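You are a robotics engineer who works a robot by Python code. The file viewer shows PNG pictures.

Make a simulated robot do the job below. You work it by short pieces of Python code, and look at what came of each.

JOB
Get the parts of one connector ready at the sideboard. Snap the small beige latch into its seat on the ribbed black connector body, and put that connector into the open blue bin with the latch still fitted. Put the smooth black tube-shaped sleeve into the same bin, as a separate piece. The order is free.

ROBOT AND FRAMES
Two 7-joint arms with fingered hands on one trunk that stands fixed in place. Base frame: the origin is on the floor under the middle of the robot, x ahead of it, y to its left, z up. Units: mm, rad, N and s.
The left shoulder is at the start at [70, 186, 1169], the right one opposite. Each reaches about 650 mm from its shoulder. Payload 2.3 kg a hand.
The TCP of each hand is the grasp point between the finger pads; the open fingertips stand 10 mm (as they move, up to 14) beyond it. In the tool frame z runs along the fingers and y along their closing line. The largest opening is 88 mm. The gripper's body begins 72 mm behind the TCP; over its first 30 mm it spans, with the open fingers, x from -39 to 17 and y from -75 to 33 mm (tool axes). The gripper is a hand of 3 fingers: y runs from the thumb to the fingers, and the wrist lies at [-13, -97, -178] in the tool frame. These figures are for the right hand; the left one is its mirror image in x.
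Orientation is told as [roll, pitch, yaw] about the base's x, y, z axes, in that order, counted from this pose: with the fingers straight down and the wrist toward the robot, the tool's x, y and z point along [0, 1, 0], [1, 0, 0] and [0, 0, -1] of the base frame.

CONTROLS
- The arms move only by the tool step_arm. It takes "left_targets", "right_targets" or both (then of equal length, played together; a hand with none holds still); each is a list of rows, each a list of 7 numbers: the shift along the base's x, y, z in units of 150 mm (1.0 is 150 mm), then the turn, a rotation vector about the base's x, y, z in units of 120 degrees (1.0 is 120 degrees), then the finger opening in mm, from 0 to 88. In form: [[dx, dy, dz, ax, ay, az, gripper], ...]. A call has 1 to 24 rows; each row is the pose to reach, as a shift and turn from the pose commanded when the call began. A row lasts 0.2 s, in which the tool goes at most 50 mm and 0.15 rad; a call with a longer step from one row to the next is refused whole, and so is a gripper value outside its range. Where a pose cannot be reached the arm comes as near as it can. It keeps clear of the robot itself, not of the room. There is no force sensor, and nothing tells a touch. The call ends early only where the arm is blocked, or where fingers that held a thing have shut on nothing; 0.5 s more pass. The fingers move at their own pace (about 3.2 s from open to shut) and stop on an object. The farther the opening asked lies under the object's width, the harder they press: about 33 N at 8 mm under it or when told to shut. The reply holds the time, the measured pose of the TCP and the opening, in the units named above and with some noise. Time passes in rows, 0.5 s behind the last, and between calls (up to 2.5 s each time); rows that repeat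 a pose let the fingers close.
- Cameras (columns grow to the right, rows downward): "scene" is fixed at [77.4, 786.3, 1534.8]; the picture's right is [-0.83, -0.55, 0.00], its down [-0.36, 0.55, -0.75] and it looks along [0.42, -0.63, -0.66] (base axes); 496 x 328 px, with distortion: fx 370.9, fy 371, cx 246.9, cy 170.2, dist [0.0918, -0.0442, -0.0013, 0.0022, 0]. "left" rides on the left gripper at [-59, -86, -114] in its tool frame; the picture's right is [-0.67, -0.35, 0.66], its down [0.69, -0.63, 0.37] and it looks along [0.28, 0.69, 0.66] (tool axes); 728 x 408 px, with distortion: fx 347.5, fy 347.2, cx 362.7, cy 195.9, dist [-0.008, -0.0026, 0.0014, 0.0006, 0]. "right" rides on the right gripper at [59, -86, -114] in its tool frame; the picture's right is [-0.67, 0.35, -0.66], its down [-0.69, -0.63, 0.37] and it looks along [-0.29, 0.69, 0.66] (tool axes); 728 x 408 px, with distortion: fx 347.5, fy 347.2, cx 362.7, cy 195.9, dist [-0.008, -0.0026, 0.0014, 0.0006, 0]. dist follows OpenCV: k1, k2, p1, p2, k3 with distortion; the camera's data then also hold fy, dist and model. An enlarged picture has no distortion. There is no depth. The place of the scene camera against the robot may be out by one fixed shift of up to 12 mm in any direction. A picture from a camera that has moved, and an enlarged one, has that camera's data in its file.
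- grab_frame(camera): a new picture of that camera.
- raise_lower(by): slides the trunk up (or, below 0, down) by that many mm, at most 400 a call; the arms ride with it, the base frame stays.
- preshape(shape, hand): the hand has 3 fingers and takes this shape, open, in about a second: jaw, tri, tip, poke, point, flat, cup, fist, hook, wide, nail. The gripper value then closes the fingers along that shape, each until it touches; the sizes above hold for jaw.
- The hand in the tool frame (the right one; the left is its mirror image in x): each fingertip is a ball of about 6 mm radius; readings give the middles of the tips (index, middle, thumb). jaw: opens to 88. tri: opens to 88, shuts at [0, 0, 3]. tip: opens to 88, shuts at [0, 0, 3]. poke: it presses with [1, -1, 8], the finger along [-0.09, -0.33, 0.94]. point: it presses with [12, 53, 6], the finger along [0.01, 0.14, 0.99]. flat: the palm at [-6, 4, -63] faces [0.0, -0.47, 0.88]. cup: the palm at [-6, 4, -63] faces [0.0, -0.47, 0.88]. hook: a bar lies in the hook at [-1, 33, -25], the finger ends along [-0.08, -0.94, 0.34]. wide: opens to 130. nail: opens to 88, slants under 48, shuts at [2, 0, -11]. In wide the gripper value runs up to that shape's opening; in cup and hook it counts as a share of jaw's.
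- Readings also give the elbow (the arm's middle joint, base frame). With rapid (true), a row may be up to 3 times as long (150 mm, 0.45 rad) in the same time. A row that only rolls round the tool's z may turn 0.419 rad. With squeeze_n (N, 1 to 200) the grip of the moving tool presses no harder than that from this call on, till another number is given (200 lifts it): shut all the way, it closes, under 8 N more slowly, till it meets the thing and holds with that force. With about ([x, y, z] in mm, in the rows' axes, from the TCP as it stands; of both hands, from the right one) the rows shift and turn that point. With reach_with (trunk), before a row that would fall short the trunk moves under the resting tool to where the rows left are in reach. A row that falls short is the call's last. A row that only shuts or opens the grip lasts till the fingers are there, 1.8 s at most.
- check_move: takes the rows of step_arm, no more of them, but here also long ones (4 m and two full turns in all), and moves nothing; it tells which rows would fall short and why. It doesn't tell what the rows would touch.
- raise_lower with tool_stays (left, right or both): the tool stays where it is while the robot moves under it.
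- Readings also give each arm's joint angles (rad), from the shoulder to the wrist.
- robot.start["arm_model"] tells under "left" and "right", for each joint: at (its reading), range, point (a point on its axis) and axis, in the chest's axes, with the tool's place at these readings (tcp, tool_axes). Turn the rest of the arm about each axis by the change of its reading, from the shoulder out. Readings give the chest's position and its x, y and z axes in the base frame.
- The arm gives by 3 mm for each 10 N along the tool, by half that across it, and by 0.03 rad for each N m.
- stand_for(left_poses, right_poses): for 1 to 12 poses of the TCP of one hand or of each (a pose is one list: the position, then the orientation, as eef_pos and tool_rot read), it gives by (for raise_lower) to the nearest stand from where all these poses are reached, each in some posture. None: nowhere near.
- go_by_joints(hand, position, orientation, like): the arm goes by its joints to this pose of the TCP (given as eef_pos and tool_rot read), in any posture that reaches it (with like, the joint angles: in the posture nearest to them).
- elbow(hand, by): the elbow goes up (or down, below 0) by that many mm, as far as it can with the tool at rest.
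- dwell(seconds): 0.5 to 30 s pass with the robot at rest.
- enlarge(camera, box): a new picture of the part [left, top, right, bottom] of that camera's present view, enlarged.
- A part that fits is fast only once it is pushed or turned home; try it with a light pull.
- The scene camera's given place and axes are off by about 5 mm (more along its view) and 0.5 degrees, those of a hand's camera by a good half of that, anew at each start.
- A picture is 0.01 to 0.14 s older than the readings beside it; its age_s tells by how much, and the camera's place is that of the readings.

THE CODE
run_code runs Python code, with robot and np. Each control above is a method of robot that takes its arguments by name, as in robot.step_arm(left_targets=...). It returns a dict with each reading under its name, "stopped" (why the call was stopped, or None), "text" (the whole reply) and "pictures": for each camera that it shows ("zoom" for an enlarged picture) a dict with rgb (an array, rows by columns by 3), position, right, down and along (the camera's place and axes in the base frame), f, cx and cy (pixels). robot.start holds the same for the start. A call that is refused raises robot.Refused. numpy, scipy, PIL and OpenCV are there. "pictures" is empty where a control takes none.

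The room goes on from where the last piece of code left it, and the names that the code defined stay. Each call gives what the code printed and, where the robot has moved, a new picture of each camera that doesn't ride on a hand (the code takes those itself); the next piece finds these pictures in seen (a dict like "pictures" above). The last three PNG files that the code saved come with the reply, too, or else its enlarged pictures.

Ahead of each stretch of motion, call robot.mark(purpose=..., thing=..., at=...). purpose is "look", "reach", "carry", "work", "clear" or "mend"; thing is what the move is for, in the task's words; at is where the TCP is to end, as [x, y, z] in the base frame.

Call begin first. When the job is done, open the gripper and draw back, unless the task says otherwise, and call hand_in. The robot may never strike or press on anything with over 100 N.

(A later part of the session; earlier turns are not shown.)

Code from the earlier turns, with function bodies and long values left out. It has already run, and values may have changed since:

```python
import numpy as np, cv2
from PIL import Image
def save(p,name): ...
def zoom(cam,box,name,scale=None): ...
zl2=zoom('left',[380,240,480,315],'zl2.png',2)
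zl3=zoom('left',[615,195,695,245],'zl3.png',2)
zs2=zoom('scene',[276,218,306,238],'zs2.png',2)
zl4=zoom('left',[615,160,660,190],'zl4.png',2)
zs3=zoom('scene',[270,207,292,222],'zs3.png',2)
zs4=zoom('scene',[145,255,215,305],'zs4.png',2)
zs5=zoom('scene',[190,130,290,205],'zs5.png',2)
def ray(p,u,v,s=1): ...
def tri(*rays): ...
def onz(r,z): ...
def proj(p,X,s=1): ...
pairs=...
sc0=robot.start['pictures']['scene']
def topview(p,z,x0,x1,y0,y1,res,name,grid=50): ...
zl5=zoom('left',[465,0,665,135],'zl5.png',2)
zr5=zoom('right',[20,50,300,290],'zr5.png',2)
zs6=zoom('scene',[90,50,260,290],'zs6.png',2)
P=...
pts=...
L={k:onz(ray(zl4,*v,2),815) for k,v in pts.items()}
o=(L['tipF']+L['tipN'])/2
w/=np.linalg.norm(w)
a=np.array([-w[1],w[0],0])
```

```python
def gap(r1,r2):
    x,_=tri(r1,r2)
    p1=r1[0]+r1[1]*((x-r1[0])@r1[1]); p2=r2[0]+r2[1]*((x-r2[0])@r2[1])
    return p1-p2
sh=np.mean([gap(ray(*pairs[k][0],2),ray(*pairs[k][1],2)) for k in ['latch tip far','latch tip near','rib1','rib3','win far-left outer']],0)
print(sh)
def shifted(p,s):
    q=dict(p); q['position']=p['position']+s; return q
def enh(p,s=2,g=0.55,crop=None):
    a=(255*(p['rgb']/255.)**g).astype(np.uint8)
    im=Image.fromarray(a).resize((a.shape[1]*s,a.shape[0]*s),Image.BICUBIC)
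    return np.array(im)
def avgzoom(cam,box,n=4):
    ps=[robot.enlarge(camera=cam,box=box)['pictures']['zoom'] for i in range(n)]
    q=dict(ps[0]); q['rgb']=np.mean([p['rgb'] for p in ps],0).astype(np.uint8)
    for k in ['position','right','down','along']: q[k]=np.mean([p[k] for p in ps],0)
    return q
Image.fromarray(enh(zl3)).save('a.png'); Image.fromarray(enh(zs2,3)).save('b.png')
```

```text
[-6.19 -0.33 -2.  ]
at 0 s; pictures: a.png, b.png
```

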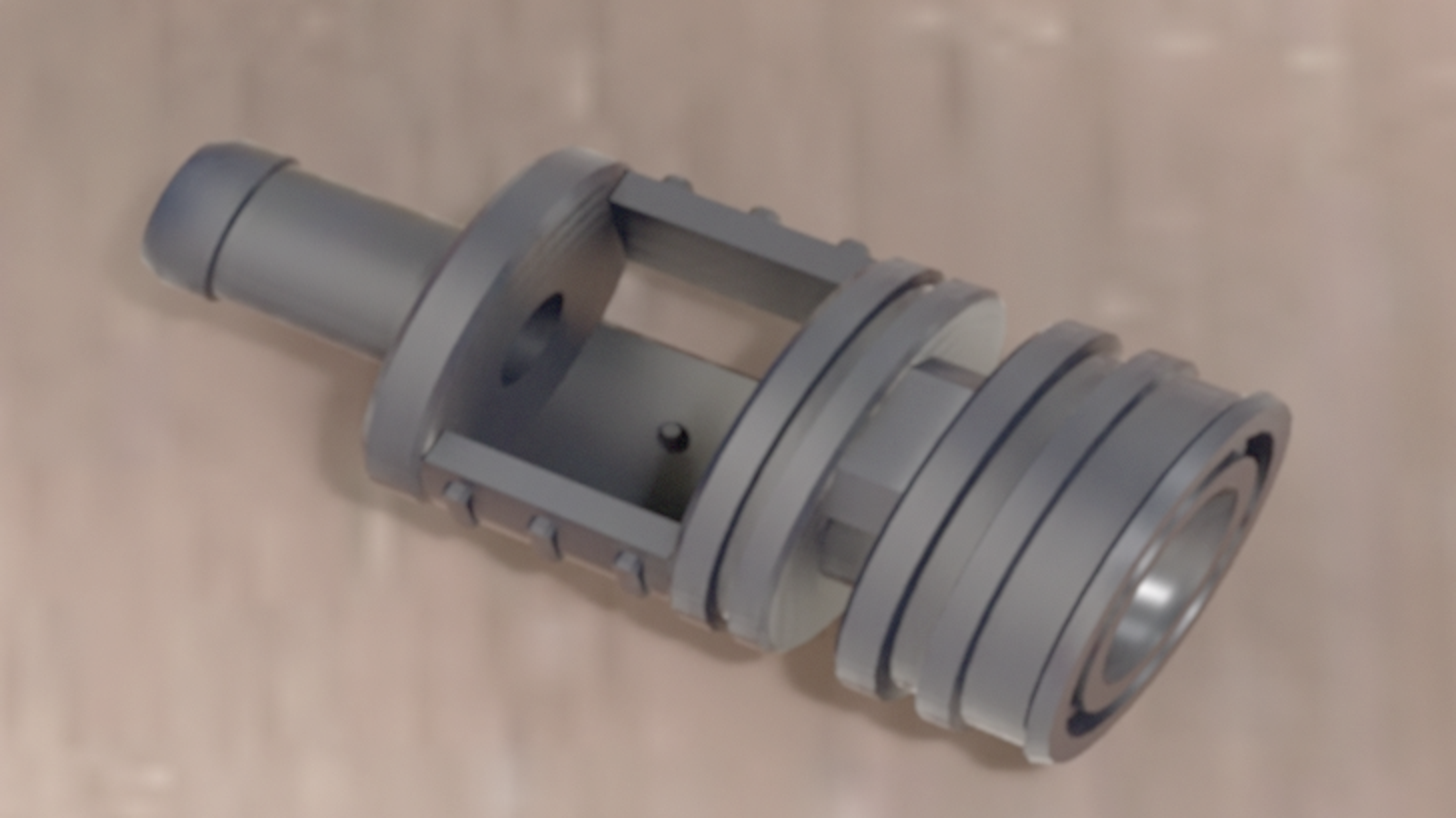

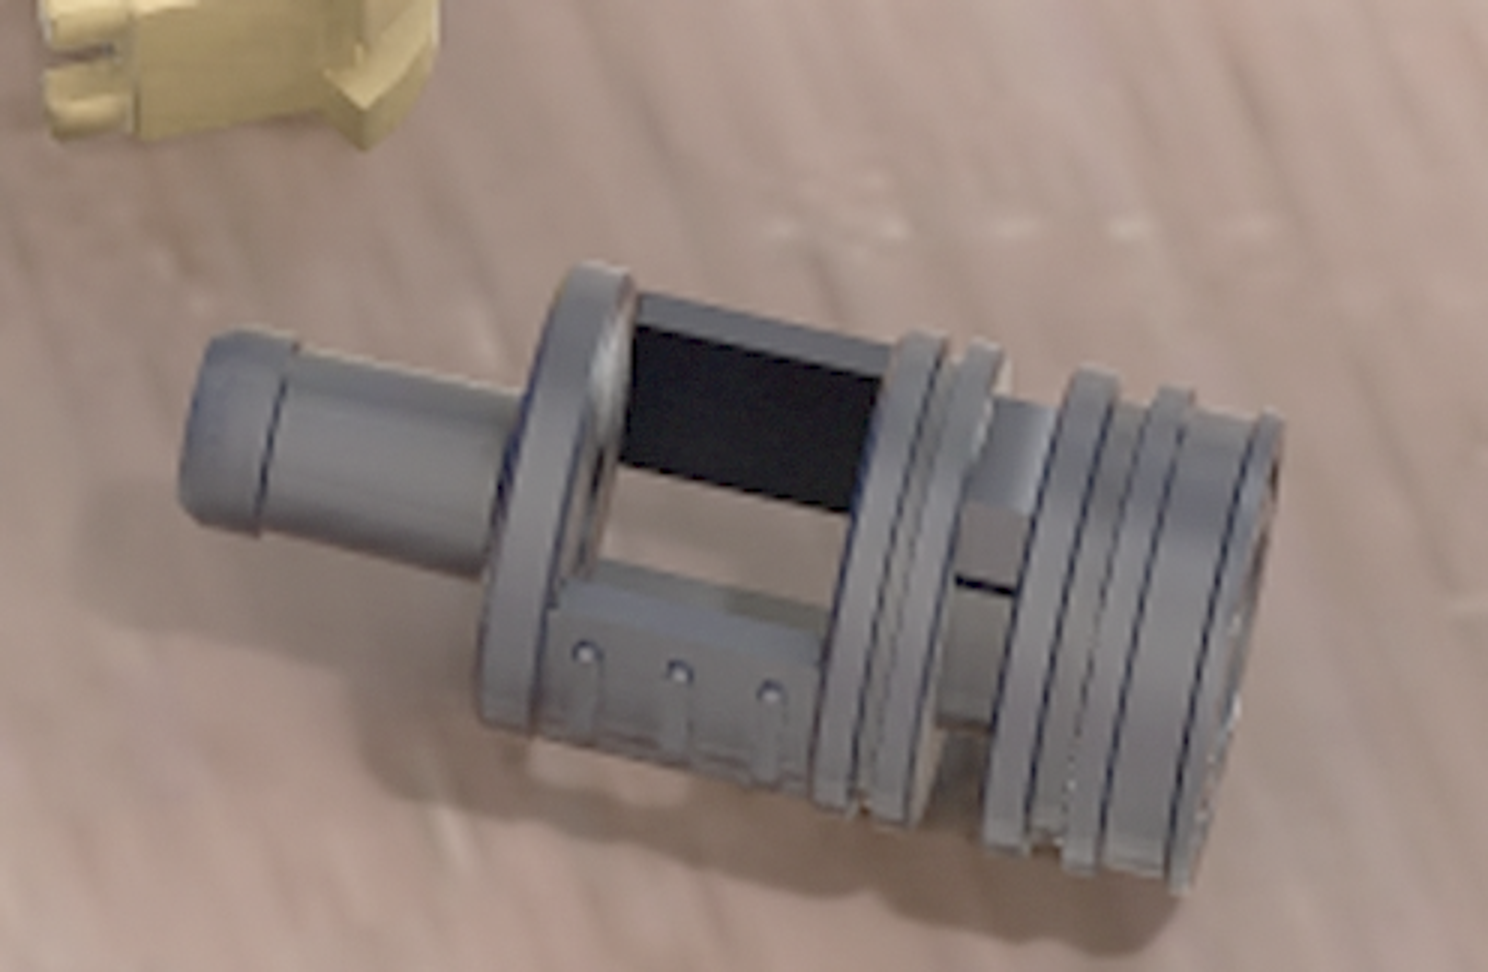

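```python
from scipy.optimize import least_squares
from scipy.spatial.transform import Rotation as Rot
zs2c=shifted(zs2,sh); zs3c=shifted(zs3,sh); zs4c=shifted(zs4,sh)
def bodyR(yaw,roll,pitch=0): return Rot.from_euler('xyz',[roll,pitch,yaw]).as_matrix()
circ={'C1':[(zl3,2,[(462,231),(420,298),(386,358),(368,408),(500,188),(540,158)]),(zs2c,3,[(572,268),(545,320),(522,392),(497,490),(481,578),(477,700)])],
'C2':[(zs2c,3,[(627,272),(560,530),(540,640),(532,732)]),(zl3,2,[(625,165),(420,498)])],
'C3':[(zl3,2,[(868,268),(836,288),(800,325),(758,382),(715,455),(682,522),(671,575),(674,608)]),(zs2c,3,[(903,334),(884,378),(850,513),(830,612),(820,665),(813,800)])]}
lines={'fi':[(zl3,2,[(612,203),(836,287)]),(zs2c,3,[(635,322),(883,378)])],
'fo':[(zl3,2,[(630,172),(868,258)]),(zs2c,3,[(640,292),(893,347)])],
'ni':[(zl3,2,[(447,432),(680,524)])],
'no':[(zl3,2,[(425,461),(668,558)]),(zs2c,3,[(555,607),(820,665)])],
'fb':[(zl3,2,[(628,260),(800,323)]),(zs2c,3,[(620,463),(850,513)])],
'pl':[(zl3,2,[(603,320),(757,379)]),(zs2c,3,[(598,560),(830,610)])]}
th=np.linspace(0,2*np.pi,3000)
def res(x):
    c=x[:3];R=bodyR(x[3],x[4]); Lh,t,Rr,wi,wo,hi,ho,hb,py,pz=x[5:]
    out=[]
    for k,s in [('C1',Lh+t),('C2',Lh),('C3',-Lh)]:
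        C=c+np.c_[np.full_like(th,s),Rr*np.cos(th),Rr*np.sin(th)]@R.T
        for p,sc,uvs in circ[k]:
            for uv in uvs:
                o,d=ray(p,*uv,sc); D=np.cross(C-o,d); i=np.argmin((D**2).sum(1))
                tg=C[(i+1)%len(C)]-C[i-1]; n=np.cross(tg,d); n/=np.linalg.norm(n); out.append((C[i]-o)@n)
    for k,(y,z) in {'fi':(-wi,hi),'fo':(-wo,ho),'ni':(wi,hi),'no':(wo,ho),'fb':(-wi,hb),'pl':(py,pz)}.items():
        q=c+R@[0,y,z]
        for p,sc,uvs in lines[k]:
            for uv in uvs:
                o,d=ray(p,*uv,sc); n=np.cross(R[:,0],d); n/=np.linalg.norm(n); out.append((q-o)@n)
    return out
r=least_squares(res,[314,226,816,0.26,0.05,7.3,3,13,9,11.5,6,6,-6,-5,-10])
print(r.x,np.degrees(r.x[3:5]),np.std(r.fun))
bx=r.x
for k in ['latch tip far','latch tip near','latch tip near bottom','latch in corner far','latch in corner near']:
    a,b=pairs[k]; print(k,*tri(ray(*a,2),ray(zs3c,*b[1:],2)))
for k,a,b in [('frameN',(462,633),(397,423)),('frameF',(465,277),(352,274)),('frameNb',(513,730),(400,505)),('pegN',(325,570),(335,402)),('pegF',(328,313),(299,294))]:
    print(k,*tri(ray(zl4,*a,2),ray(zs3c,*b,2)))
R=bodyR(bx[3],bx[4])
print('pin',[R.T@(x-bx[:3]) if i==0 else x for i,x in enumerate(tri(ray(zl3,671,431,2),(bx[:3],R[:,2])))])
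```

```text
[314.93 225.42 815.75   0.3   -0.     7.36   3.3   12.67   9.06  11.38
   4.97   4.96  -6.51  -5.84 -10.99] [17.35 -0.16] 0.11038600543839171
latch tip far [365.48 186.85 816.45] [0.03, 0.03]
latch tip near [349.15 203.01 816.4 ] [0.06, 0.06]
latch tip near bottom [348.64 202.27 803.42] [0.05, 0.05]
latch in corner far [368.14 198.14 815.15] [0.07, 0.07]
latch in corner near [360.36 205.68 814.73] [0.09, 0.09]
frameN [360.14 208.98 813.91] [0.17, 0.17]
frameF [371.4  197.39 814.87] [0.04, 0.04]
frameNb [359.34 208.88 804.14] [0.13, 0.13]
pegN [365.56 210.09 814.27] [0.07, 0.07]
pegF [374.06 201.54 814.52] [0.08, 0.08]
pin [array([-0.05, -0.04, -9.48]), [0.06, 0.06]]
at 0 s; pictures: none, as the robot has not moved
```

```python
AM=robot.start['arm_model']; CH=np.array(robot.start['chest position']); CA=np.array(robot.start['chest axes']).T
R0=np.array([[0,1,0],[1,0,0],[0,0,-1.]]).T
def rpy2R(r): return Rot.from_euler('xyz',r).as_matrix()@R0
def R2rpy(R): return Rot.from_matrix(R@R0.T).as_euler('xyz')
def rod(a,t):
    K=np.array([[0,-a[2],a[1]],[a[2],0,-a[0]],[-a[1],a[0],0]]); return np.eye(3)+np.sin(t)*K+(1-np.cos(t))*K@K
def fk(h,q,dz=0):
    m=AM[h]; R=np.eye(3); t=np.zeros(3); pts=[]
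    for i in range(7):
        p=np.array(m['point'][i]); a=np.array(m['axis'][i]); a=a/np.linalg.norm(a)
        pts.append(R@p+t)
        Ri=rod(a,q[i]-m['at'][i]); t=R@(p-Ri@p)+t; R=R@Ri
    c=CH+[0,0,dz]
    return CA@(R@np.array(m['tcp'])+t)+c, CA@R@np.array(m['tool_axes']).T, np.array(pts)@CA.T+c
for h in ['left','right']:
    p,R,pts=fk(h,AM[h]['at']); print(p,R2rpy(R),pts[3],pts[5],R.T@(pts[5]-p))
def ik(h,p,R,q0,dz=0,w=0.5):
    rg=np.array(AM[h]['range'])
    def f(q):
        pp,RR,_=fk(h,q,dz); return np.r_[pp-p,200*Rot.from_matrix(RR@R.T).as_rotvec(),w*(q-q0)]
    r=least_squares(f,np.clip(q0,rg[:,0]+.04,rg[:,1]-.04),bounds=(rg[:,0]+.03,rg[:,1]-.03),max_nfev=60)
    return r.x,np.linalg.norm(r.fun[:6])
def toolR(yaw,lean):
    # y_tool at azimuth yaw; hand body leans toward +x0 by lean (deg)
    return Rot.from_euler('z',yaw,degrees=True).as_matrix()@R0@Rot.from_euler('y',-lean,degrees=True).as_matrix()
print(toolR(0,30))
def pose(p,R): return list(map(float,p))+list(map(float,R2rpy(R)))
pk=np.array([357,195,810.]); pl=np.array([315,225,826.])
for h in ['left','right']:
  for yaw,sg in [(-44.6,-1),(135.4,1)]:
    for t in [0,20,35,45,55,65,80]:
        r=robot.stand_for(**{h+'_poses':[pose(pk,toolR(yaw,sg*t))]})
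        print(h,'pick',yaw,t,r.get('by'),end=' | ')
    print()
  for yaw in [-72.65,107.35]:
    for t in [-70,-55,-45,-35,-25,0,25,35,45,55,70]:
        r=robot.stand_for(**{h+'_poses':[pose(pl,toolR(yaw,t))]})
        print(h,'place',yaw,t,r.get('by'),end=' | ')
    print()
print(r)
```

```text
[ 262.49  367.73 1158.74] [ 0. -0. -0.] [ 163.39  172.11 1379.28] [ 165.08  380.23 1336.3 ] [  12.72  -96.85 -177.86]
[ 445.05    9.67 1104.57] [ 0. -0.  0.] [ 220.01 -162.25 1342.46] [ 347.64   -3.53 1281.98] [ -12.72  -96.84 -177.76]
[[ 0.    1.    0.  ]
 [ 0.87  0.   -0.5 ]
 [-0.5   0.   -0.87]]
left pick -44.6 0 0.0 | left pick -44.6 20 0.0 | left pick -44.6 35 0.0 | left pick -44.6 45 0.0 | left pick -44.6 55 0.0 | left pick -44.6 65 0.0 | left pick -44.6 80 0.0 | 
left pick 135.4 0 -200.0 | left pick 135.4 20 -100.0 | left pick 135.4 35 -100.0 | left pick 135.4 45 -100.0 | left pick 135.4 55 -100.0 | left pick 135.4 65 -100.0 | left pick 135.4 80 -200.0 | 
left place -72.65 -70 0.0 | left place -72.65 -55 0.0 | left place -72.65 -45 0.0 | left place -72.65 -35 0.0 | left place -72.65 -25 0.0 | left place -72.65 0 0.0 | left place -72.65 25 -100.0 | left place -72.65 35 -200.0 | left place -72.65 45 -200.0 | left place -72.65 55 -200.0 | left place -72.65 70 None | 
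left place 107.35 -70 None | left place 107.35 -55 -200.0 | left place 107.35 -45 -200.0 | left place 107.35 -35 -200.0 | left place 107.35 -25 -100.0 | left place 107.35 0 0.0 | left place 107.35 25 0.0 | left place 107.35 35 0.0 | left place 107.35 45 0.0 | left place 107.35 55 0.0 | left place 107.35 70 0.0 | 
right pick -44.6 0 None | right pick -44.6 20 None | right pick -44.6 35 None | right pick -44.6 45 None | right pick -44.6 55 None | right pick -44.6 65 None | right pick -44.6 80 None | 
right pick 135.4 0 None | right pick 135.4 20 None | right pick 135.4 35 -200.0 | right pick 135.4 45 -200.0 | right pick 135.4 55 -200.0 | right pick 135.4 65 -200.0 | right pick 135.4 80 -200.0 | 
right place -72.65 -70 None | right place -72.65 -55 None | right place -72.65 -45 None | right place -72.65 -35 None | right place -72.65 -25 None | right place -72.65 0 None | right place -72.65 25 None | right place -72.65 35 None | right place -72.65 45 None | right place -72.65 55 None | right place -72.65 70 None | 
right place 107.35 -70 None | right place 107.35 -55 None | right place 107.35 -45 None | right place 107.35 -35 None | right place 107.35 -25 None | right place 107.35 0 None | right place 107.35 25 -200.0 | right place 107.35 35 -100.0 | right place 107.35 45 -100.0 | right place 107.35 55 -100.0 | right place 107.35 70 -100.0 | 
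{'stopped': None, 'text': 'by: -100.0', 'by': -100.0, 'pictures': {}}
at 0 s; pictures: scene
```

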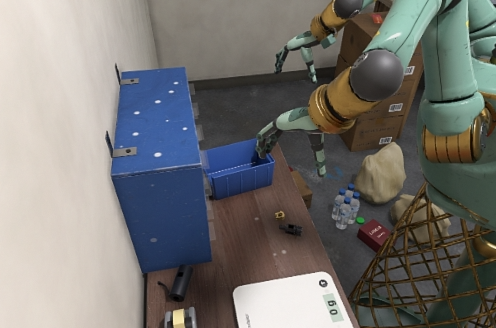

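```python
r=robot.grab_frame(camera='left'); print(r['text'])
print(proj(sc0,[[181,310,1272],[363,70,1217]]))
za=zoom('scene',[240,0,440,180],'za.png',2)
# sleeve fit
sil=[(zl2,[(632,140),(404,582),(845,258),(613,705)]),(zs4c,[(478,155),(352,520),(667,205),(548,580)])]
endc=[(zs4c,[(352,530),(375,503),(420,497),(480,511),(535,548),(548,580),(520,604),(470,606),(400,585)]),(zl2,[(405,590),(450,635),(520,677),(600,707)])]
endo=[(zs4c,[(485,143),(535,124),(600,133),(650,165),(667,195)]),(zl2,[(635,141),(735,200),(843,255)])]
def res2(x):
    c=x[:3];R=bodyR(x[3],0);Rr,Lh=x[4:]; out=[]
    for p,uvs in sil:
        for uv in uvs:
            o,d=ray(p,*uv,2); n=np.cross(R[:,0],d); n/=np.linalg.norm(n); out.append(abs((c-o)@n)-Rr)
    for s,E in [(Lh,endc),(-Lh,endo)]:
        C=c+np.c_[np.full_like(th,s),Rr*np.cos(th),Rr*np.sin(th)]@R.T
        for p,uvs in E:
            for uv in uvs:
                o,d=ray(p,*uv,2); D=np.cross(C-o,d); i=np.argmin((D**2).sum(1))
                tg=C[(i+1)%len(C)]-C[i-1]; n=np.cross(tg,d); n/=np.linalg.norm(n); out.append((C[i]-o)@n)
    return out
r=least_squares(res2,[445,487,817,2.02,15,35]); sx=r.x; print(sx,np.degrees(sx[3]),np.std(r.fun))
Rs=bodyR(sx[3],0)
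x,e=tri(ray(zl2,415,272,2),ray(zs4c,229,344,2)); print(x,e,Rs.T@(x-sx[:3]))
for uv in [(229,344),(290,385),(325,425),(345,480),(347,520)]:
    print([Rs.T@(onz(ray(zs4c,*uv,2),z)-sx[:3]) for z in (808,814)])
for uv in [(415,272),(437,340),(447,410),(445,480)]:
    print([Rs.T@(onz(ray(zl2,*uv,2),z)-sx[:3]) for z in (808,814)])
zb=zoom('scene',[135,280,235,328],'zb.png',2)
```

```text
taken
[[377.1   97.29]
 [324.14  46.56]]
za.png (324, 496, 3) {'position': array([  77.4,  786.3, 1534.8]), 'right': array([-0.83, -0.55,  0.  ]), 'down': array([-0.36,  0.55, -0.75]), 'along': array([ 0.42, -0.63, -0.66]), 'f': 680.3, 'cx': 81.4, 'cy': 306.3, 'age_s': 0.03}
[439.19 489.32 817.41   2.    16.52  35.3 ] 114.33704273228169 0.4238869152090351
[485.63 509.82 808.57] [0.61, 0.61] [ -0.46 -50.76  -8.84]
[array([ -1.24, -51.53,  -9.41]), array([  2.27, -49.34,  -3.41])]
[array([  4.59, -38.81,  -9.41]), array([  8.04, -36.72,  -3.41])]
[array([ 10.85, -30.6 ,  -9.41]), array([ 14.25, -28.58,  -3.41])]
[array([ 20.08, -24.08,  -9.41]), array([ 23.4 , -22.11,  -3.41])]
[array([ 27.01, -21.44,  -9.41]), array([ 30.28, -19.5 ,  -3.41])]
[array([ -0.17, -50.5 ,  -9.41]), array([ -0.9 , -45.85,  -3.41])]
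[array([  6.59, -41.  ,  -9.41]), array([  5.78, -36.48,  -3.41])]
[array([ 14.44, -33.49,  -9.41]), array([ 13.52, -29.06,  -3.41])]
[array([ 23.15, -28.01,  -9.41]), array([ 22.12, -23.65,  -3.41])]
zb.png (324, 496, 3) {'position': array([  77.4,  786.3, 1534.8]), 'right': array([-0.83, -0.55,  0.  ]), 'down': array([-0.36,  0.55, -0.75]), 'along': array([ 0.42, -0.63, -0.66]), 'f': 1862.9, 'cx': 555.6, 'cy': -501.4, 'age_s': 0.03}
at 0 s; pictures: za.png, zb.png
```

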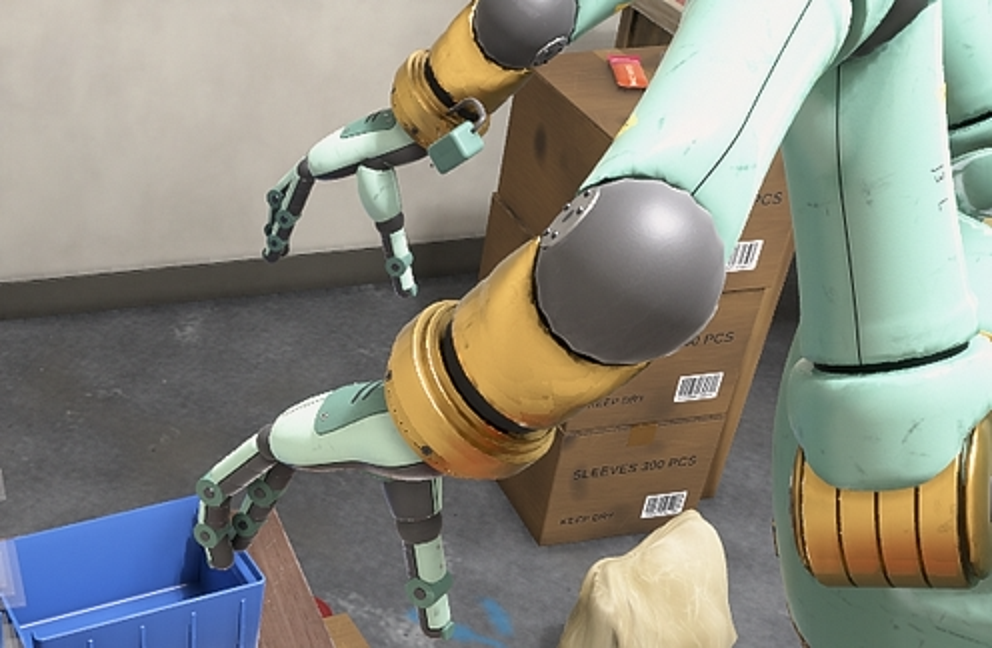

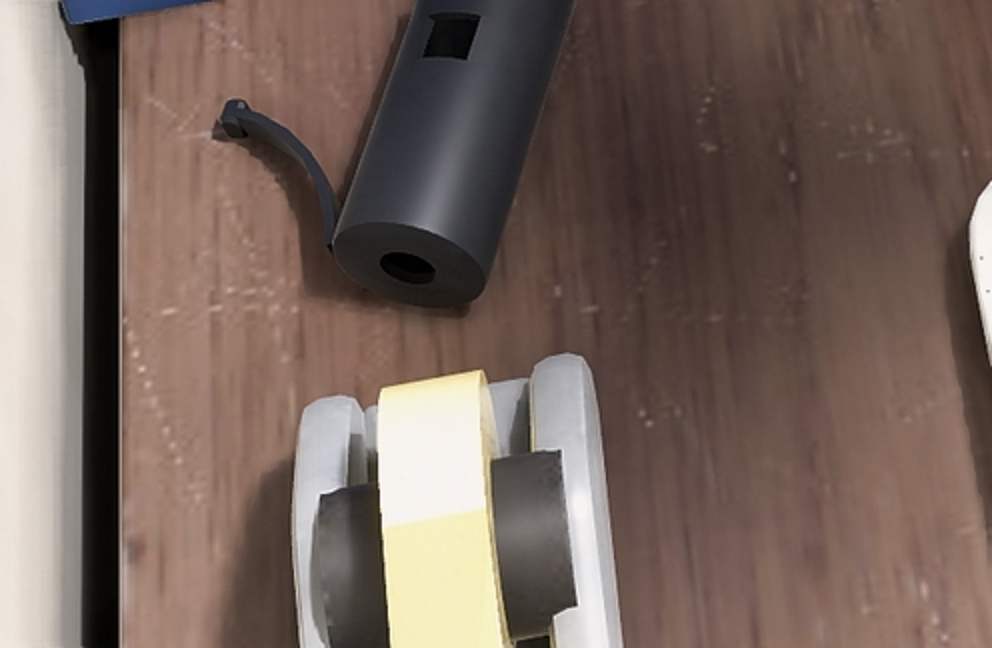

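```python
Ps=[pose([442,482,818],toolR(24,10)),pose([442,482,900],toolR(24,10)),pose([550,150,825],toolR(-25,0)),pose([550,150,925],toolR(-25,0)),pose([520,105,825],toolR(-25,0)),
 pose(pk,toolR(-44.6,-60)),pose(pl,toolR(-72.65,30)),pose(pl,toolR(-72.65,0))]
print([robot.stand_for(left_poses=[p])['by'] for p in Ps], robot.stand_for(left_poses=Ps)['by'])
p0=np.array(robot.start['left_eef_pos']); Rl=rpy2R(robot.start['left_tool_rot'])
for k,uv in {'midtip':(219,555),'midDIP':(207,533),'midPIP':(209,491),'MCP':(272,440),'palm top':(330,387),'palm bot':(340,470),'thumb base':(413,490),'thumb mid':(420,535),'thumb IP':(422,593),'thumbtip':(436,628),'cuff top':(400,330),'cuff bot':(540,465),'wrist':(630,270)}.items():
    o,d=ray(za,*uv,2); o=Rl.T@(o-p0); d=Rl.T@d
    xx=9 if k.startswith('mid') else (0 if 'thumb' in k else 12)
    print(k,o+d*(xx-o[0])/d[0])
for dz in [-100,-160,-220]:
    q=np.array(AM['left']['at'])
    print(dz)
    for P_ in Ps:
        q,e=ik('left',np.array(P_[:3]),rpy2R(P_[3:]),q,dz); _,_,pts=fk('left',q,dz)
        print(q,round(e,1),pts[3],pts[5])
```

```text
[-200.0, -100.0, -200.0, -100.0, -200.0, 0.0, -200.0, 0.0] -100.0
midtip [ 9.   52.88 -1.24]
midDIP [  9.    59.44 -10.77]
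midPIP [  9.    59.03 -33.76]
MCP [ 12.    28.38 -73.02]
palm top [  12.      5.07 -105.59]
palm bot [ 12.    -2.63 -70.46]
thumb base [  0.   -29.22 -64.26]
thumb mid [  0.   -34.97 -44.39]
thumb IP [  0.   -39.74 -16.19]
thumbtip [  0.   -48.25  -1.04]
cuff top [  12.    -20.1  -137.62]
cuff bot [  12.    -79.33 -102.42]
wrist [  12.    -93.64 -181.47]
-100
[ 1.77  0.5  -0.83  1.04 -1.41  0.83  1.84] 0.0 [ 262.18  310.88 1092.77] [335.88 482.26 990.95]
[ 1.99  0.41 -1.03  1.12 -1.56  0.96  1.99] 0.0 [ 259.29  296.07 1141.03] [ 335.88  482.26 1072.95]
[ 1.85 -0.2  -0.46  1.05 -1.69  0.62  1.74] 0.0 [ 293.01  152.22 1113.14] [ 467.61  202.44 1002.87]
[ 2.09 -0.26 -0.57  1.1  -1.83  0.83  1.97] 0.0 [ 274.09  139.57 1164.23] [ 467.61  202.44 1102.86]
[ 1.97 -0.37 -0.4   1.33 -1.44  0.55  1.56] 0.0 [ 277.35  112.21 1134.91] [ 437.61  157.45 1002.86]
[ 1.77 -0.37 -0.01  2.42  0.37  1.74 -0.91] 0.0 [ 283.46  104.19 1090.07] [184.34 157.9  909.9 ]
[ 2.04  0.69  0.11  1.42  0.18 -1.14 -1.68] 0.0 [ 239.19  330.09 1130.64] [381.45 347.24 973.68]
[ 2.5   0.88 -0.09  2.02  0.03 -0.44 -1.93] 0.0 [ 174.61  364.73 1171.17] [ 298.21  321.24 1003.84]
-160
[ 1.95  0.44 -0.96  1.11 -1.54  0.9   1.94] 0.0 [ 259.54  301.15 1071.83] [335.88 482.25 990.95]
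[ 2.11  0.38 -1.14  1.07 -1.69  1.06  2.14] 0.0 [ 250.47  290.68 1107.17] [ 335.89  482.25 1072.95]
[ 2.03 -0.21 -0.45  1.11 -1.85  0.69  1.88] 0.0 [ 281.65  149.94 1091.35] [ 467.61  202.44 1002.87]
[ 2.19 -0.24 -0.58  0.99 -1.99  0.95  2.15] 0.0 [ 264.05  145.84 1125.85] [ 467.6   202.43 1102.86]
[ 2.16 -0.37 -0.37  1.38 -1.67  0.61  1.77] 0.0 [ 261.36  111.71 1112.46] [ 437.61  157.45 1002.86]
[ 2.03 -0.37  0.13  2.48 -2.67 -1.6   2.14] 28.8 [ 270.02  101.28 1083.78] [201.33 139.32 886.3 ]
[ 2.29  0.57 -0.09  1.51 -2.83  1.25  1.45] 0.0 [ 229.37  312.36 1117.9 ] [381.51 347.24 973.67]
[ 2.74  0.65 -0.26  2.07 -2.83  0.62  1.1 ] 0.0 [ 160.53  329.75 1165.47] [ 298.27  321.24 1003.85]
-220
[ 2.08  0.39 -1.08  1.1  -1.66  1.01  2.08] 0.0 [ 252.78  292.94 1040.18] [335.88 482.25 990.95]
[ 2.2   0.39 -1.24  0.9  -1.79  1.19  2.32] 0.0 [ 238.91  293.37 1063.61] [ 335.89  482.25 1072.96]
[ 2.14 -0.25 -0.55  1.08 -1.91  0.85  2.03] 0.0 [ 270.1   142.78 1053.83] [ 467.61  202.44 1002.87]
[ 2.21 -0.2  -0.69  0.75 -2.05  1.16  2.34] 0.0 [ 262.4   156.69 1071.79] [ 467.6   202.43 1102.86]
[ 2.31 -0.37 -0.39  1.35 -1.88  0.72  1.99] 0.0 [ 244.54  112.01 1079.18] [ 437.61  157.44 1002.86]
[ 2.42  0.03  0.46  2.48  0.69  1.3  -1.59] 53.2 [ 236.24  182.77 1108.41] [235.81 112.77 907.74]
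[ 2.48  0.59 -0.07  1.52  0.23 -1.37 -1.53] 0.0 [ 203.38  315.94 1085.39] [381.45 347.25 973.67]
[ 2.94  0.54 -0.29  2.04  0.28 -0.82 -1.89] 0.0 [ 130.56  310.35 1134.  ] [ 298.21  321.24 1003.84]
at 0 s; pictures: scene
```

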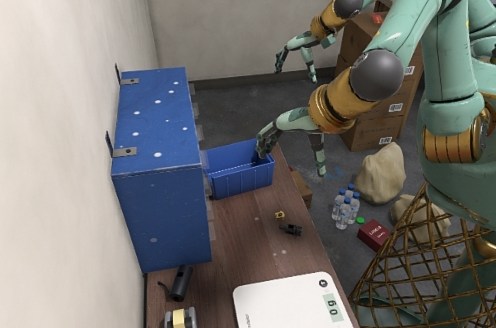

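```python
cmd={'left':[np.array(robot.start['left_eef_pos']),R0.copy(),88.],'right':[np.array(robot.start['right_eef_pos']),R0.copy(),88.]}
def row(h,p,R,g):
    return [float(v) for v in np.r_[(np.array(p)-cmd[h][0])/150,Rot.from_matrix(R@cmd[h][1].T).as_rotvec()/np.radians(120),g]]
def chk(ws,dz=0,h='left'):
    r=robot.check_move(**{h+'_targets':[row(h,np.array(p,float)-[0,0,dz],R,50) for p,R in ws]}); print(r['text'])
W1=[([400,470,950],toolR(24,10)),([442,482,818],toolR(24,10)),([420,470,900],toolR(24,10)),([350,350,920],toolR(0,0)),([550,150,925],toolR(-25,0)),([550,150,825],toolR(-25,0)),([550,150,925],toolR(-25,0))]
W2=[([400,170,900],toolR(-40,-30)),(pk+[0,0,30],toolR(-44.6,-60)),(pk,toolR(-44.6,-60)),(pk+[0,0,40],toolR(-44.6,-55)),(pl+[0,0,40],toolR(-72.65,30)),(pl,toolR(-72.65,30))]
for dz in [-70,-100,-130]:
    print(dz); chk(W1+W2,dz); chk(W2,dz)
rng=np.random.default_rng(0); rg=np.array(AM['left']['range'])
for nm,p,R in [('pick',pk,toolR(-44.6,-60)),('place',pl,toolR(-72.65,30))]:
    S=[]
    for i in range(30):
        q,e=ik('left',p,R,rng.uniform(rg[:,0],rg[:,1]),-100)
        if e<0.5: S.append(np.r_[q,fk('left',q,-100)[2][3]])
    S=np.array(S); print(nm); print(S[np.argsort(S[:,8])])
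```

```text
-70
left hand would fall short: row 8, 12 (row 8: the arm would meet the robot's body; short by 64.0 mm and 0.244 rad; another posture of the arm reaches the last pose; with reach_with the robot looks for a place from which the rows are in reach)
left fingertips at the last pose, as now bent (base frame): [[324.0, 175.0, 898.0], [335.0, 177.0, 890.0], [299.0, 271.0, 896.0]]
left hand would fall short: row 1, 2, 5 (row 1: the arm would meet the robot's body; short by 108.0 mm and 0.314 rad; another posture of the arm reaches the last pose; with reach_with the robot looks for a place from which the rows are in reach)
left fingertips at the last pose, as now bent (base frame): [[324.0, 175.0, 898.0], [335.0, 177.0, 890.0], [299.0, 271.0, 896.0]]
-100
left hand would fall short: row 9, 10, 11, 12 (row 9: joint 4 at its end (1 is at the shoulder); short by 53.0 mm and 0.349 rad; another posture of the arm reaches the last pose; with reach_with the robot looks for a place from which the rows are in reach)
left fingertips at the last pose, as now bent (base frame): [[324.0, 175.0, 928.0], [335.0, 177.0, 920.0], [299.0, 271.0, 926.0]]
left hand would fall short: row 1, 2, 3, 4, 5 (row 1: the arm would meet the robot's body; short by 94.0 mm and 0.279 rad; another posture of the arm reaches the last pose; with reach_with the robot looks for a place from which the rows are in reach)
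left fingertips at the last pose, as now bent (base frame): [[324.0, 175.0, 928.0], [335.0, 177.0, 920.0], [299.0, 271.0, 926.0]]
-130
left hand would fall short: row 9, 10, 11, 12 (row 9: joint 4 at its end (1 is at the shoulder); short by 57.0 mm and 0.384 rad; another posture of the arm reaches the last pose; with reach_with the robot looks for a place from which the rows are in reach)
left fingertips at the last pose, as now bent (base frame): [[324.0, 175.0, 958.0], [335.0, 177.0, 950.0], [299.0, 271.0, 956.0]]
left hand would fall short: row 1, 2, 3, 4, 5 (row 1: the arm would meet the robot's body; short by 135.0 mm and 0.436 rad; another posture of the arm reaches the last pose; with reach_with the robot looks for a place from which the rows are in reach)
left fingertips at the last pose, as now bent (base frame): [[324.0, 175.0, 958.0], [335.0, 177.0, 950.0], [299.0, 271.0, 956.0]]
pick
[[   1.77   -0.37   -0.01    2.42    0.37    1.74   -0.91  283.46  104.19
  1090.07]
 [   1.77   -0.25    0.05    2.42   -2.83   -1.78    2.11  291.35  128.91
  1091.26]
 [   1.77   -0.23    0.06    2.42    0.3     1.79   -1.05  292.71  134.39
  1091.2 ]
 [   1.68    0.26    0.3     2.42   -0.      1.87   -1.6   293.58  240.07
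  1072.62]
 [   1.58    0.51    0.47    2.42   -0.17    1.85   -1.89  274.83  289.34
  1050.23]
 [   2.87    2.54   -0.55    2.42   -0.59    1.11    2.92   36.95  307.27
   876.55]
 [   2.87    2.54   -0.55    2.42    2.55   -1.11   -0.22   36.9   307.28
   876.56]
 [   2.87    2.54   -0.55    2.42    2.55   -1.11   -0.22   36.9   307.28
   876.56]
 [  -0.23    0.65    2.54    2.42   -0.6     1.15    2.97   45.56  315.36
   880.53]
 [  -0.23    0.65    2.54    2.42   -0.6     1.15    2.97   45.57  315.37
   880.53]
 [  -0.23    0.65    2.54    2.42   -0.6     1.15    2.97   45.57  315.37
   880.53]
 [  -0.23    0.65    2.54    2.42   -0.6     1.15    2.97   45.57  315.37
   880.53]
 [   2.94    2.46   -0.63    2.42    2.54   -1.16   -0.13   50.07  320.52
   883.6 ]
 [   1.41    0.72    0.68    2.42    2.83   -1.78    0.98  246.13  326.97
  1022.87]
 [   1.41    0.72    0.68    2.42    2.83   -1.78    0.98  246.13  326.98
  1022.86]
 [   1.4     0.73    0.7     2.42   -0.32    1.78   -2.17  244.16  328.82
  1021.08]
 [   1.39    0.74    0.71    2.42   -0.32    1.77   -2.19  242.42  330.41
  1019.54]
 [   1.31    0.8     0.81    2.42   -0.36    1.74   -2.27  230.75  339.78
  1009.47]
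 [   1.04    0.92    1.11    2.42   -0.46    1.66   -2.48  197.78  357.06
   982.71]
 [   0.41    0.97    1.8     2.42   -0.56    1.46   -2.82  134.24  362.71
   936.17]
 [   0.76    0.97    1.41    2.42   -0.51    1.57   -2.64  169.07  363.58
   960.96]
 [   0.72    0.98    1.46    2.42   -0.52    1.56   -2.66  164.92  363.96
   957.92]
 [   0.72    0.98    1.46    2.42   -0.52    1.56   -2.66  164.63  363.99
   957.71]]
place
[[   1.93    0.18   -0.51    1.42   -2.19    1.45    0.97  285.82  238.78
  1129.36]
 [   1.97    0.27   -0.4     1.42   -2.31    1.37    1.04  279.13  255.64
  1135.81]
 [   2.      0.34   -0.31    1.42    0.72   -1.3    -2.04  272.6   270.31
  1139.21]
 [   2.03    0.45   -0.18    1.42   -2.58    1.23    1.2   262.69  290.35
  1140.43]
 [   2.04    0.47   -0.16    1.42    0.53   -1.22   -1.92  260.81  293.86
  1140.31]
 [   2.05    0.61    0.01    1.42   -2.83    1.16    1.37  247.    317.95
  1135.56]
 [   1.9     0.96    0.58    1.42    2.83    1.16    1.81  209.34  367.76
  1096.58]
 [   1.88    0.98    0.62    1.42   -0.34   -1.16   -1.32  207.52  369.55
  1093.75]
 [   1.85    1.      0.67    1.42    2.76    1.17    1.85  205.42  371.54
  1090.15]
 [   1.63    1.09    1.05    1.42   -0.6    -1.25   -1.14  192.86  381.17
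  1065.59]
 [   1.61    1.1     1.09    1.42   -0.62   -1.26   -1.13  191.8   381.77
  1063.15]
 [   1.6     1.1     1.09    1.42   -0.62   -1.26   -1.13  191.57  381.89
  1062.61]
 [   1.58    1.11    1.13    1.42    2.5     1.26    2.02  190.85  382.27
  1060.78]
 [   1.41    1.13    1.38    1.42    2.39    1.32    2.09  185.27  384.43
  1046.29]
 [   1.14    1.13    1.76    1.42   -0.9    -1.41   -0.96  178.47  384.49
  1024.43]
 [   1.26    1.14    1.58    1.42    2.31    1.37    2.14  181.42  384.91
  1034.61]]
at 0 s; pictures: scene
```

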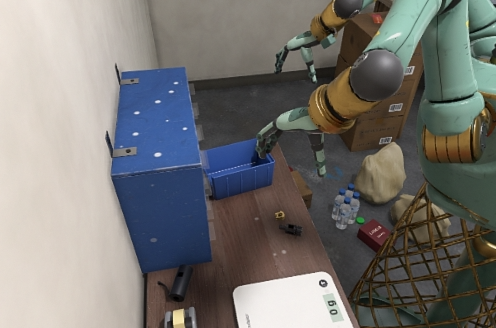

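```python
def chk(ws,dz=0,h='left'):
    r=robot.check_move(**{h+'_targets':[row(h,np.array(p,float)-[0,0,dz],R,50) for p,R in ws]}); return r['text'].split('\n')[0][:230]
for dz in [0,-30,-60]:
  for lp in [50,55,60,65]:
    W=[([340,260,950],toolR(-35,-10)),(pk+[0,0,40],toolR(-44.6,-lp+10)),(pk,toolR(-44.6,-lp)),(pk+[0,0,30],toolR(-44.6,-lp+5)),((pk+pl)/2+[0,0,50],toolR(-58,45-lp)),(pl+[0,0,30],toolR(-72.65,90-lp)),(pl,toolR(-72.65,90-lp))]
    print(dz,lp,chk(W,dz))
```

```text
0 50 every row is in reach
0 55 every row is in reach
0 60 every row is in reach
0 65 every row is in reach
-30 50 every row is in reach
-30 55 every row is in reach
-30 60 left hand would fall short: row 2 (row 2: joint 4 at its end (1 is at the shoulder); short by 72.0 mm and 0.436 rad; another posture of the arm reaches the last pose; with reach_with the robot looks for a place from which the rows
-30 65 left hand would fall short: row 2 (row 2: joint 4 at its end (1 is at the shoulder); short by 80.0 mm and 0.541 rad; another posture of the arm reaches the last pose; with reach_with the robot looks for a place from which the rows
-60 50 left hand would fall short: row 2, 3, 4 (row 2: joint 4 at its end (1 is at the shoulder); short by 70.0 mm and 0.332 rad; another posture of the arm reaches the last pose; with reach_with the robot looks for a place from which th
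-60 55 left hand would fall short: row 2, 3, 4, 5 (row 2: joint 4 at its end (1 is at the shoulder); short by 80.0 mm and 0.419 rad; another posture of the arm reaches the last pose; with reach_with the robot looks for a place from which
-60 60 left hand would fall short: row 2, 3, 4, 5 (row 2: joint 4 at its end (1 is at the shoulder); short by 86.0 mm and 0.524 rad; another posture of the arm reaches the last pose; with reach_with the robot looks for a place from which
-60 65 left hand would fall short: row 2, 3, 4, 5 (row 2: joint 4 at its end (1 is at the shoulder); short by 90.0 mm and 0.611 rad; another posture of the arm reaches the last pose; with reach_with the robot looks for a place from which
at 0 s; pictures: scene
```

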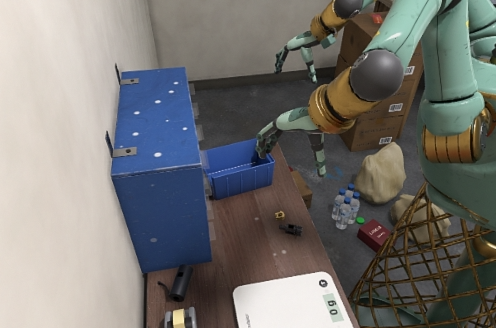

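```python
from scipy.spatial.transform import Slerp
Rc=R0.T@np.c_[left0['right'],left0['down'],left0['along']]; U,_,Vt=np.linalg.svd(Rc); Rc=U@Vt; tc=np.array([-59,-86,-114.])
def camat(p,R):
    q=dict(left0); M=R@Rc; q.update(position=np.array(p)+R@tc,right=M[:,0],down=M[:,1],along=M[:,2]); return q
for p,R in [([320,270,960],toolR(-30,-15)),([330,245,915],toolR(-35,-20)),([335,225,885],toolR(-40,-30)),([345,183,832],toolR(-44.6,-60))]:
    c=camat(p,R); print(c['position'],proj(c,[pk,pl]).ravel())
def plan(h,ws,vmax=40,wmax=0.13,ease=True,blend=True):
    P=[cmd[h][0]]+[np.array(w[0],float) for w in ws]; Rr=[cmd[h][1]]+[w[1] for w in ws]; G=[cmd[h][2]]+[w[2] for w in ws]
    seg=[max(np.linalg.norm(P[i+1]-P[i])/vmax,np.linalg.norm(Rot.from_matrix(Rr[i+1]@Rr[i].T).as_rotvec())/wmax,1e-3) for i in range(len(ws))]
    T=np.r_[0,np.cumsum(seg)]; sl=Slerp(T,Rot.from_matrix(np.array(Rr)))
    n=max(1,int(np.ceil(T[-1])))
    while True:
        v=np.ones(n)
        if ease and n>=3: v[0]=0.5; v[-1]=0.4
        if ease and n>=5: v[-2]=0.75
        if v.sum()>=T[-1]: break
        n+=1
    ts=np.minimum(np.cumsum(v)/v.sum()*T[-1],T[-1])
    pp=np.array([[np.interp(t,T,[p[k] for p in P]) for k in range(3)] for t in ts])
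    if blend and len(ws)>1 and n>3:
        q=np.vstack([P[0],pp]); q[1:-1]=0.2*q[:-2]+0.6*q[1:-1]+0.2*q[2:]; pp=q[1:]
    return [(pp[i],sl(t).as_matrix(),float(np.interp(t,T,G))) for i,t in enumerate(ts)]
LOG=[]
def show(r,h='left'):
    print('stopped:',r['stopped'],'| pos',r[h+'_eef_pos'],'rot',r[h+'_tool_rot'],'gap',r[h+'_finger_gap'],'\n tips',r[h+'_fingertips'],'\n q',r[h+'_joint angles'],'elbow',r[h+'_elbow'],'chest',r['chest position'])
def go(ws,h='left',hold=0,check=True,**kw):
    global last
    pk_={k:kw.pop(k) for k in ['vmax','wmax','ease','blend'] if k in kw}
    tr=plan(h,ws,**pk_); tr+= [tr[-1]]*hold
    assert len(tr)<=24,len(tr)
    rows=[row(h,*t) for t in tr]
    if check:
        c=robot.check_move(**{h+'_targets':rows})['text']
        if 'every row is in reach' not in c: print(c); raise Exception('short')
    r=robot.step_arm(**{h+'_targets':rows},**kw)
    cmd[h]=[tr[-1][0].copy(),tr[-1][1].copy(),tr[-1][2]]; last=r; LOG.append(r)
    print(len(rows),'rows; cmd',cmd[h][0],np.round(R2rpy(cmd[h][1]),3).tolist()); show(r,h)
    if r['stopped']: print(r['text'])
    return r
print(chk([([330,245,915],toolR(-35,-20)),([345,183,832],toolR(-44.6,-60)),(pk,toolR(-44.6,-60))]))
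```

```text
[ 202.27  238.09 1054.85] [525.48 163.35 560.71 209.29]
[ 205.39  216.97 1001.95] [493.35 177.24 532.27 231.1 ]
[199.64 197.47 954.23] [468.85 189.44 508.65 252.48]
[193.73 152.08 837.9 ] [423.34 258.41 448.03 373.61]
left hand would fall short: row 1, 2, 3 (row 1: joint 4 at its end (1 is at the shoulder); short by 116.0 mm and 0.279 rad; another posture of the arm reaches the last pose; with reach_with the robot looks for a place from which t
at 0 s; pictures: scene
```

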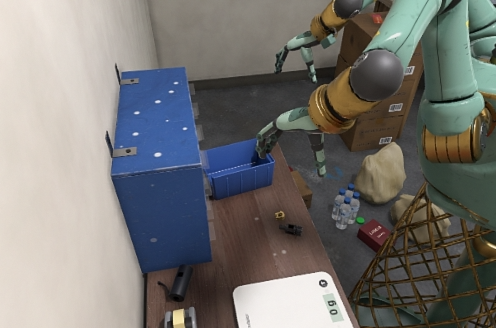

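```python
print(chk([([350,245,905],toolR(-38,-8)),([350,195,845],toolR(-44.6,-40)),([345,183,830],toolR(-44.6,-60)),(pk,toolR(-44.6,-60))]))
robot.mark(purpose='reach',thing='small beige latch',at=[357,195,810])
r=robot.preshape(shape='tip',hand='left'); show(r); print(r['text'])
A0=robot.grab_frame(camera='left')['pictures']['left']; rA0=r; save(A0,'A0.png')
r=go([([350,245,905],toolR(-38,-8),40)]); rA1=r
A1=robot.grab_frame(camera='left')['pictures']['left']; save(A1,'A1.png'); print(A1['position'],camat(cmd['left'][0],cmd['left'][1])['position'])
```

```text
every row is in reach
stopped: None | pos [266.1, 369.5, 1155.6] rot [-0.001, 0.001, 0.001] gap 88.2 
 tips [[0.7, 49.5, 2.2], [6.8, -3.2, -35.8], [0.2, -50.1, 0.5]] 
 q [2.731, -0.162, -1.477, 2.026, -2.03, 1.354, 1.353] elbow [164.2, 174.4, 1377.4] chest [4.4, 3.1, 1170.0]
clock: 0.9
left_eef_pos: [266.1, 369.5, 1155.6]
left_tool_rot: [-0.001, 0.001, 0.001]
left_finger_gap: 88.2
left_shape: tip
left_fingertips: [[0.7, 49.5, 2.2], [6.8, -3.2, -35.8], [0.2, -50.1, 0.5]]
left_joint angles: [2.731, -0.162, -1.477, 2.026, -2.03, 1.354, 1.353]
left_elbow: [164.2, 174.4, 1377.4]
right_eef_pos: [448.9, 10.7, 1101.9]
right_tool_rot: [-0.001, 0.003, 0.002]
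right_finger_gap: 87.8
right_shape: jaw
right_fingertips: [[5.2, 49.0, 1.8], [-9.2, 49.4, 2.4], [-0.4, -49.2, 0.9]]
right_joint angles: [2.492, -0.024, 0.853, 1.524, 1.965, 0.894, -1.838]
right_elbow: [219.9, -163.4, 1343.9]
trunk travel left (down, up): [-727.0, 113.0]
chest position: [4.4, 3.1, 1170.0]
chest axes: [[1.0, -0.0001, -0.0038], [0.0001, 1.0, -0.0018], [0.0038, 0.0018, 1.0]]
9 rows; cmd [350. 245. 905.] [0.14, 0.0, -0.663]
stopped: None | pos [350.3, 243.6, 905.4] rot [0.136, 0.001, -0.666] gap 35.7 
 tips [[-0.7, 22.2, 3.4], [6.4, -3.5, -40.1], [0.4, -24.0, 2.1]] 
 q [2.101, -0.044, -0.579, 2.232, -1.025, 1.093, 0.145] elbow [275.8, 188.6, 1267.6] chest [5.5, 1.7, 1169.5]
[ 237.   237.9 1009.9] [ 236.49  239.4  1009.68]
at 3 s; pictures: scene, A0.png, A1.png
```

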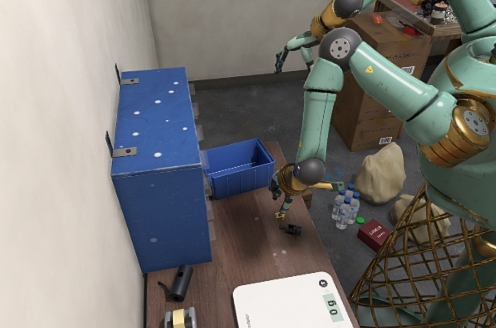

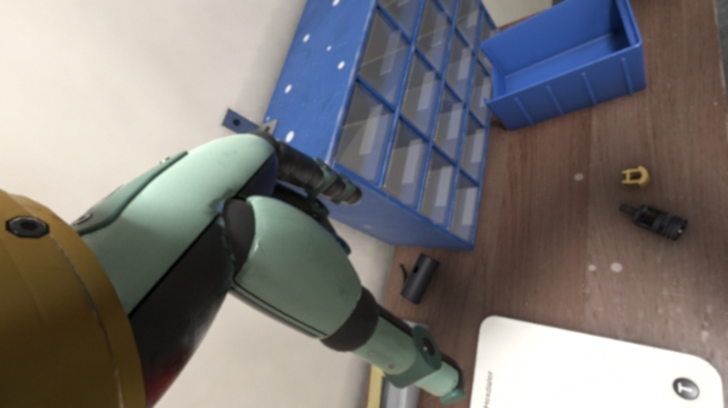

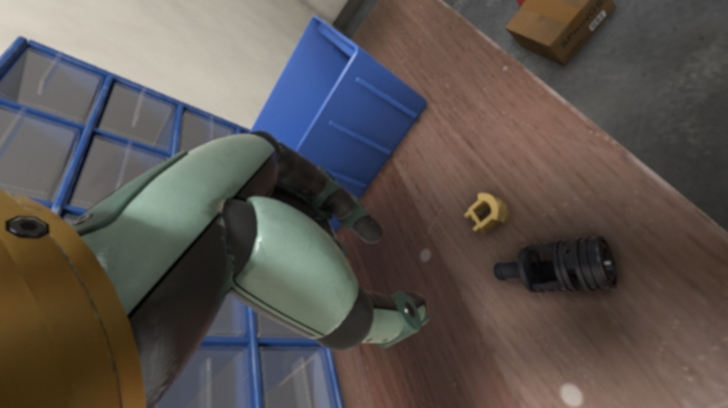

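```python
B1=zoom('left',[445,185,525,240],'B1.png',2)
B2=zoom('left',[485,225,625,305],'B2.png',2)
B3=zoom('scene',[262,175,312,222],'B3.png',2)
```

```text
B1.png (409, 728, 3) {'position': array([ 237. ,  237.9, 1009.9]), 'right': array([-0.63, -0.24, -0.74]), 'down': array([-0.05,  0.96, -0.27]), 'along': array([ 0.78, -0.13, -0.62]), 'f': 2575.0, 'cx': -543.1, 'cy': 81.6, 'age_s': 0.028}
B2.png (409, 728, 3) {'position': array([ 237. ,  237.9, 1009.9]), 'right': array([-0.63, -0.24, -0.74]), 'down': array([-0.05,  0.96, -0.27]), 'along': array([ 0.78, -0.13, -0.62]), 'f': 1765.6, 'cx': -615.8, 'cy': -147.1, 'age_s': 0.028}
B3.png (324, 496, 3) {'position': array([  77.4,  786.3, 1534.8]), 'right': array([-0.83, -0.55,  0.  ]), 'down': array([-0.36,  0.55, -0.75]), 'along': array([ 0.42, -0.63, -0.66]), 'f': 2563.9, 'cx': -28.5, 'cy': -33.0, 'age_s': 0.022}
at 3 s; pictures: B1.png, B2.png, B3.png
```

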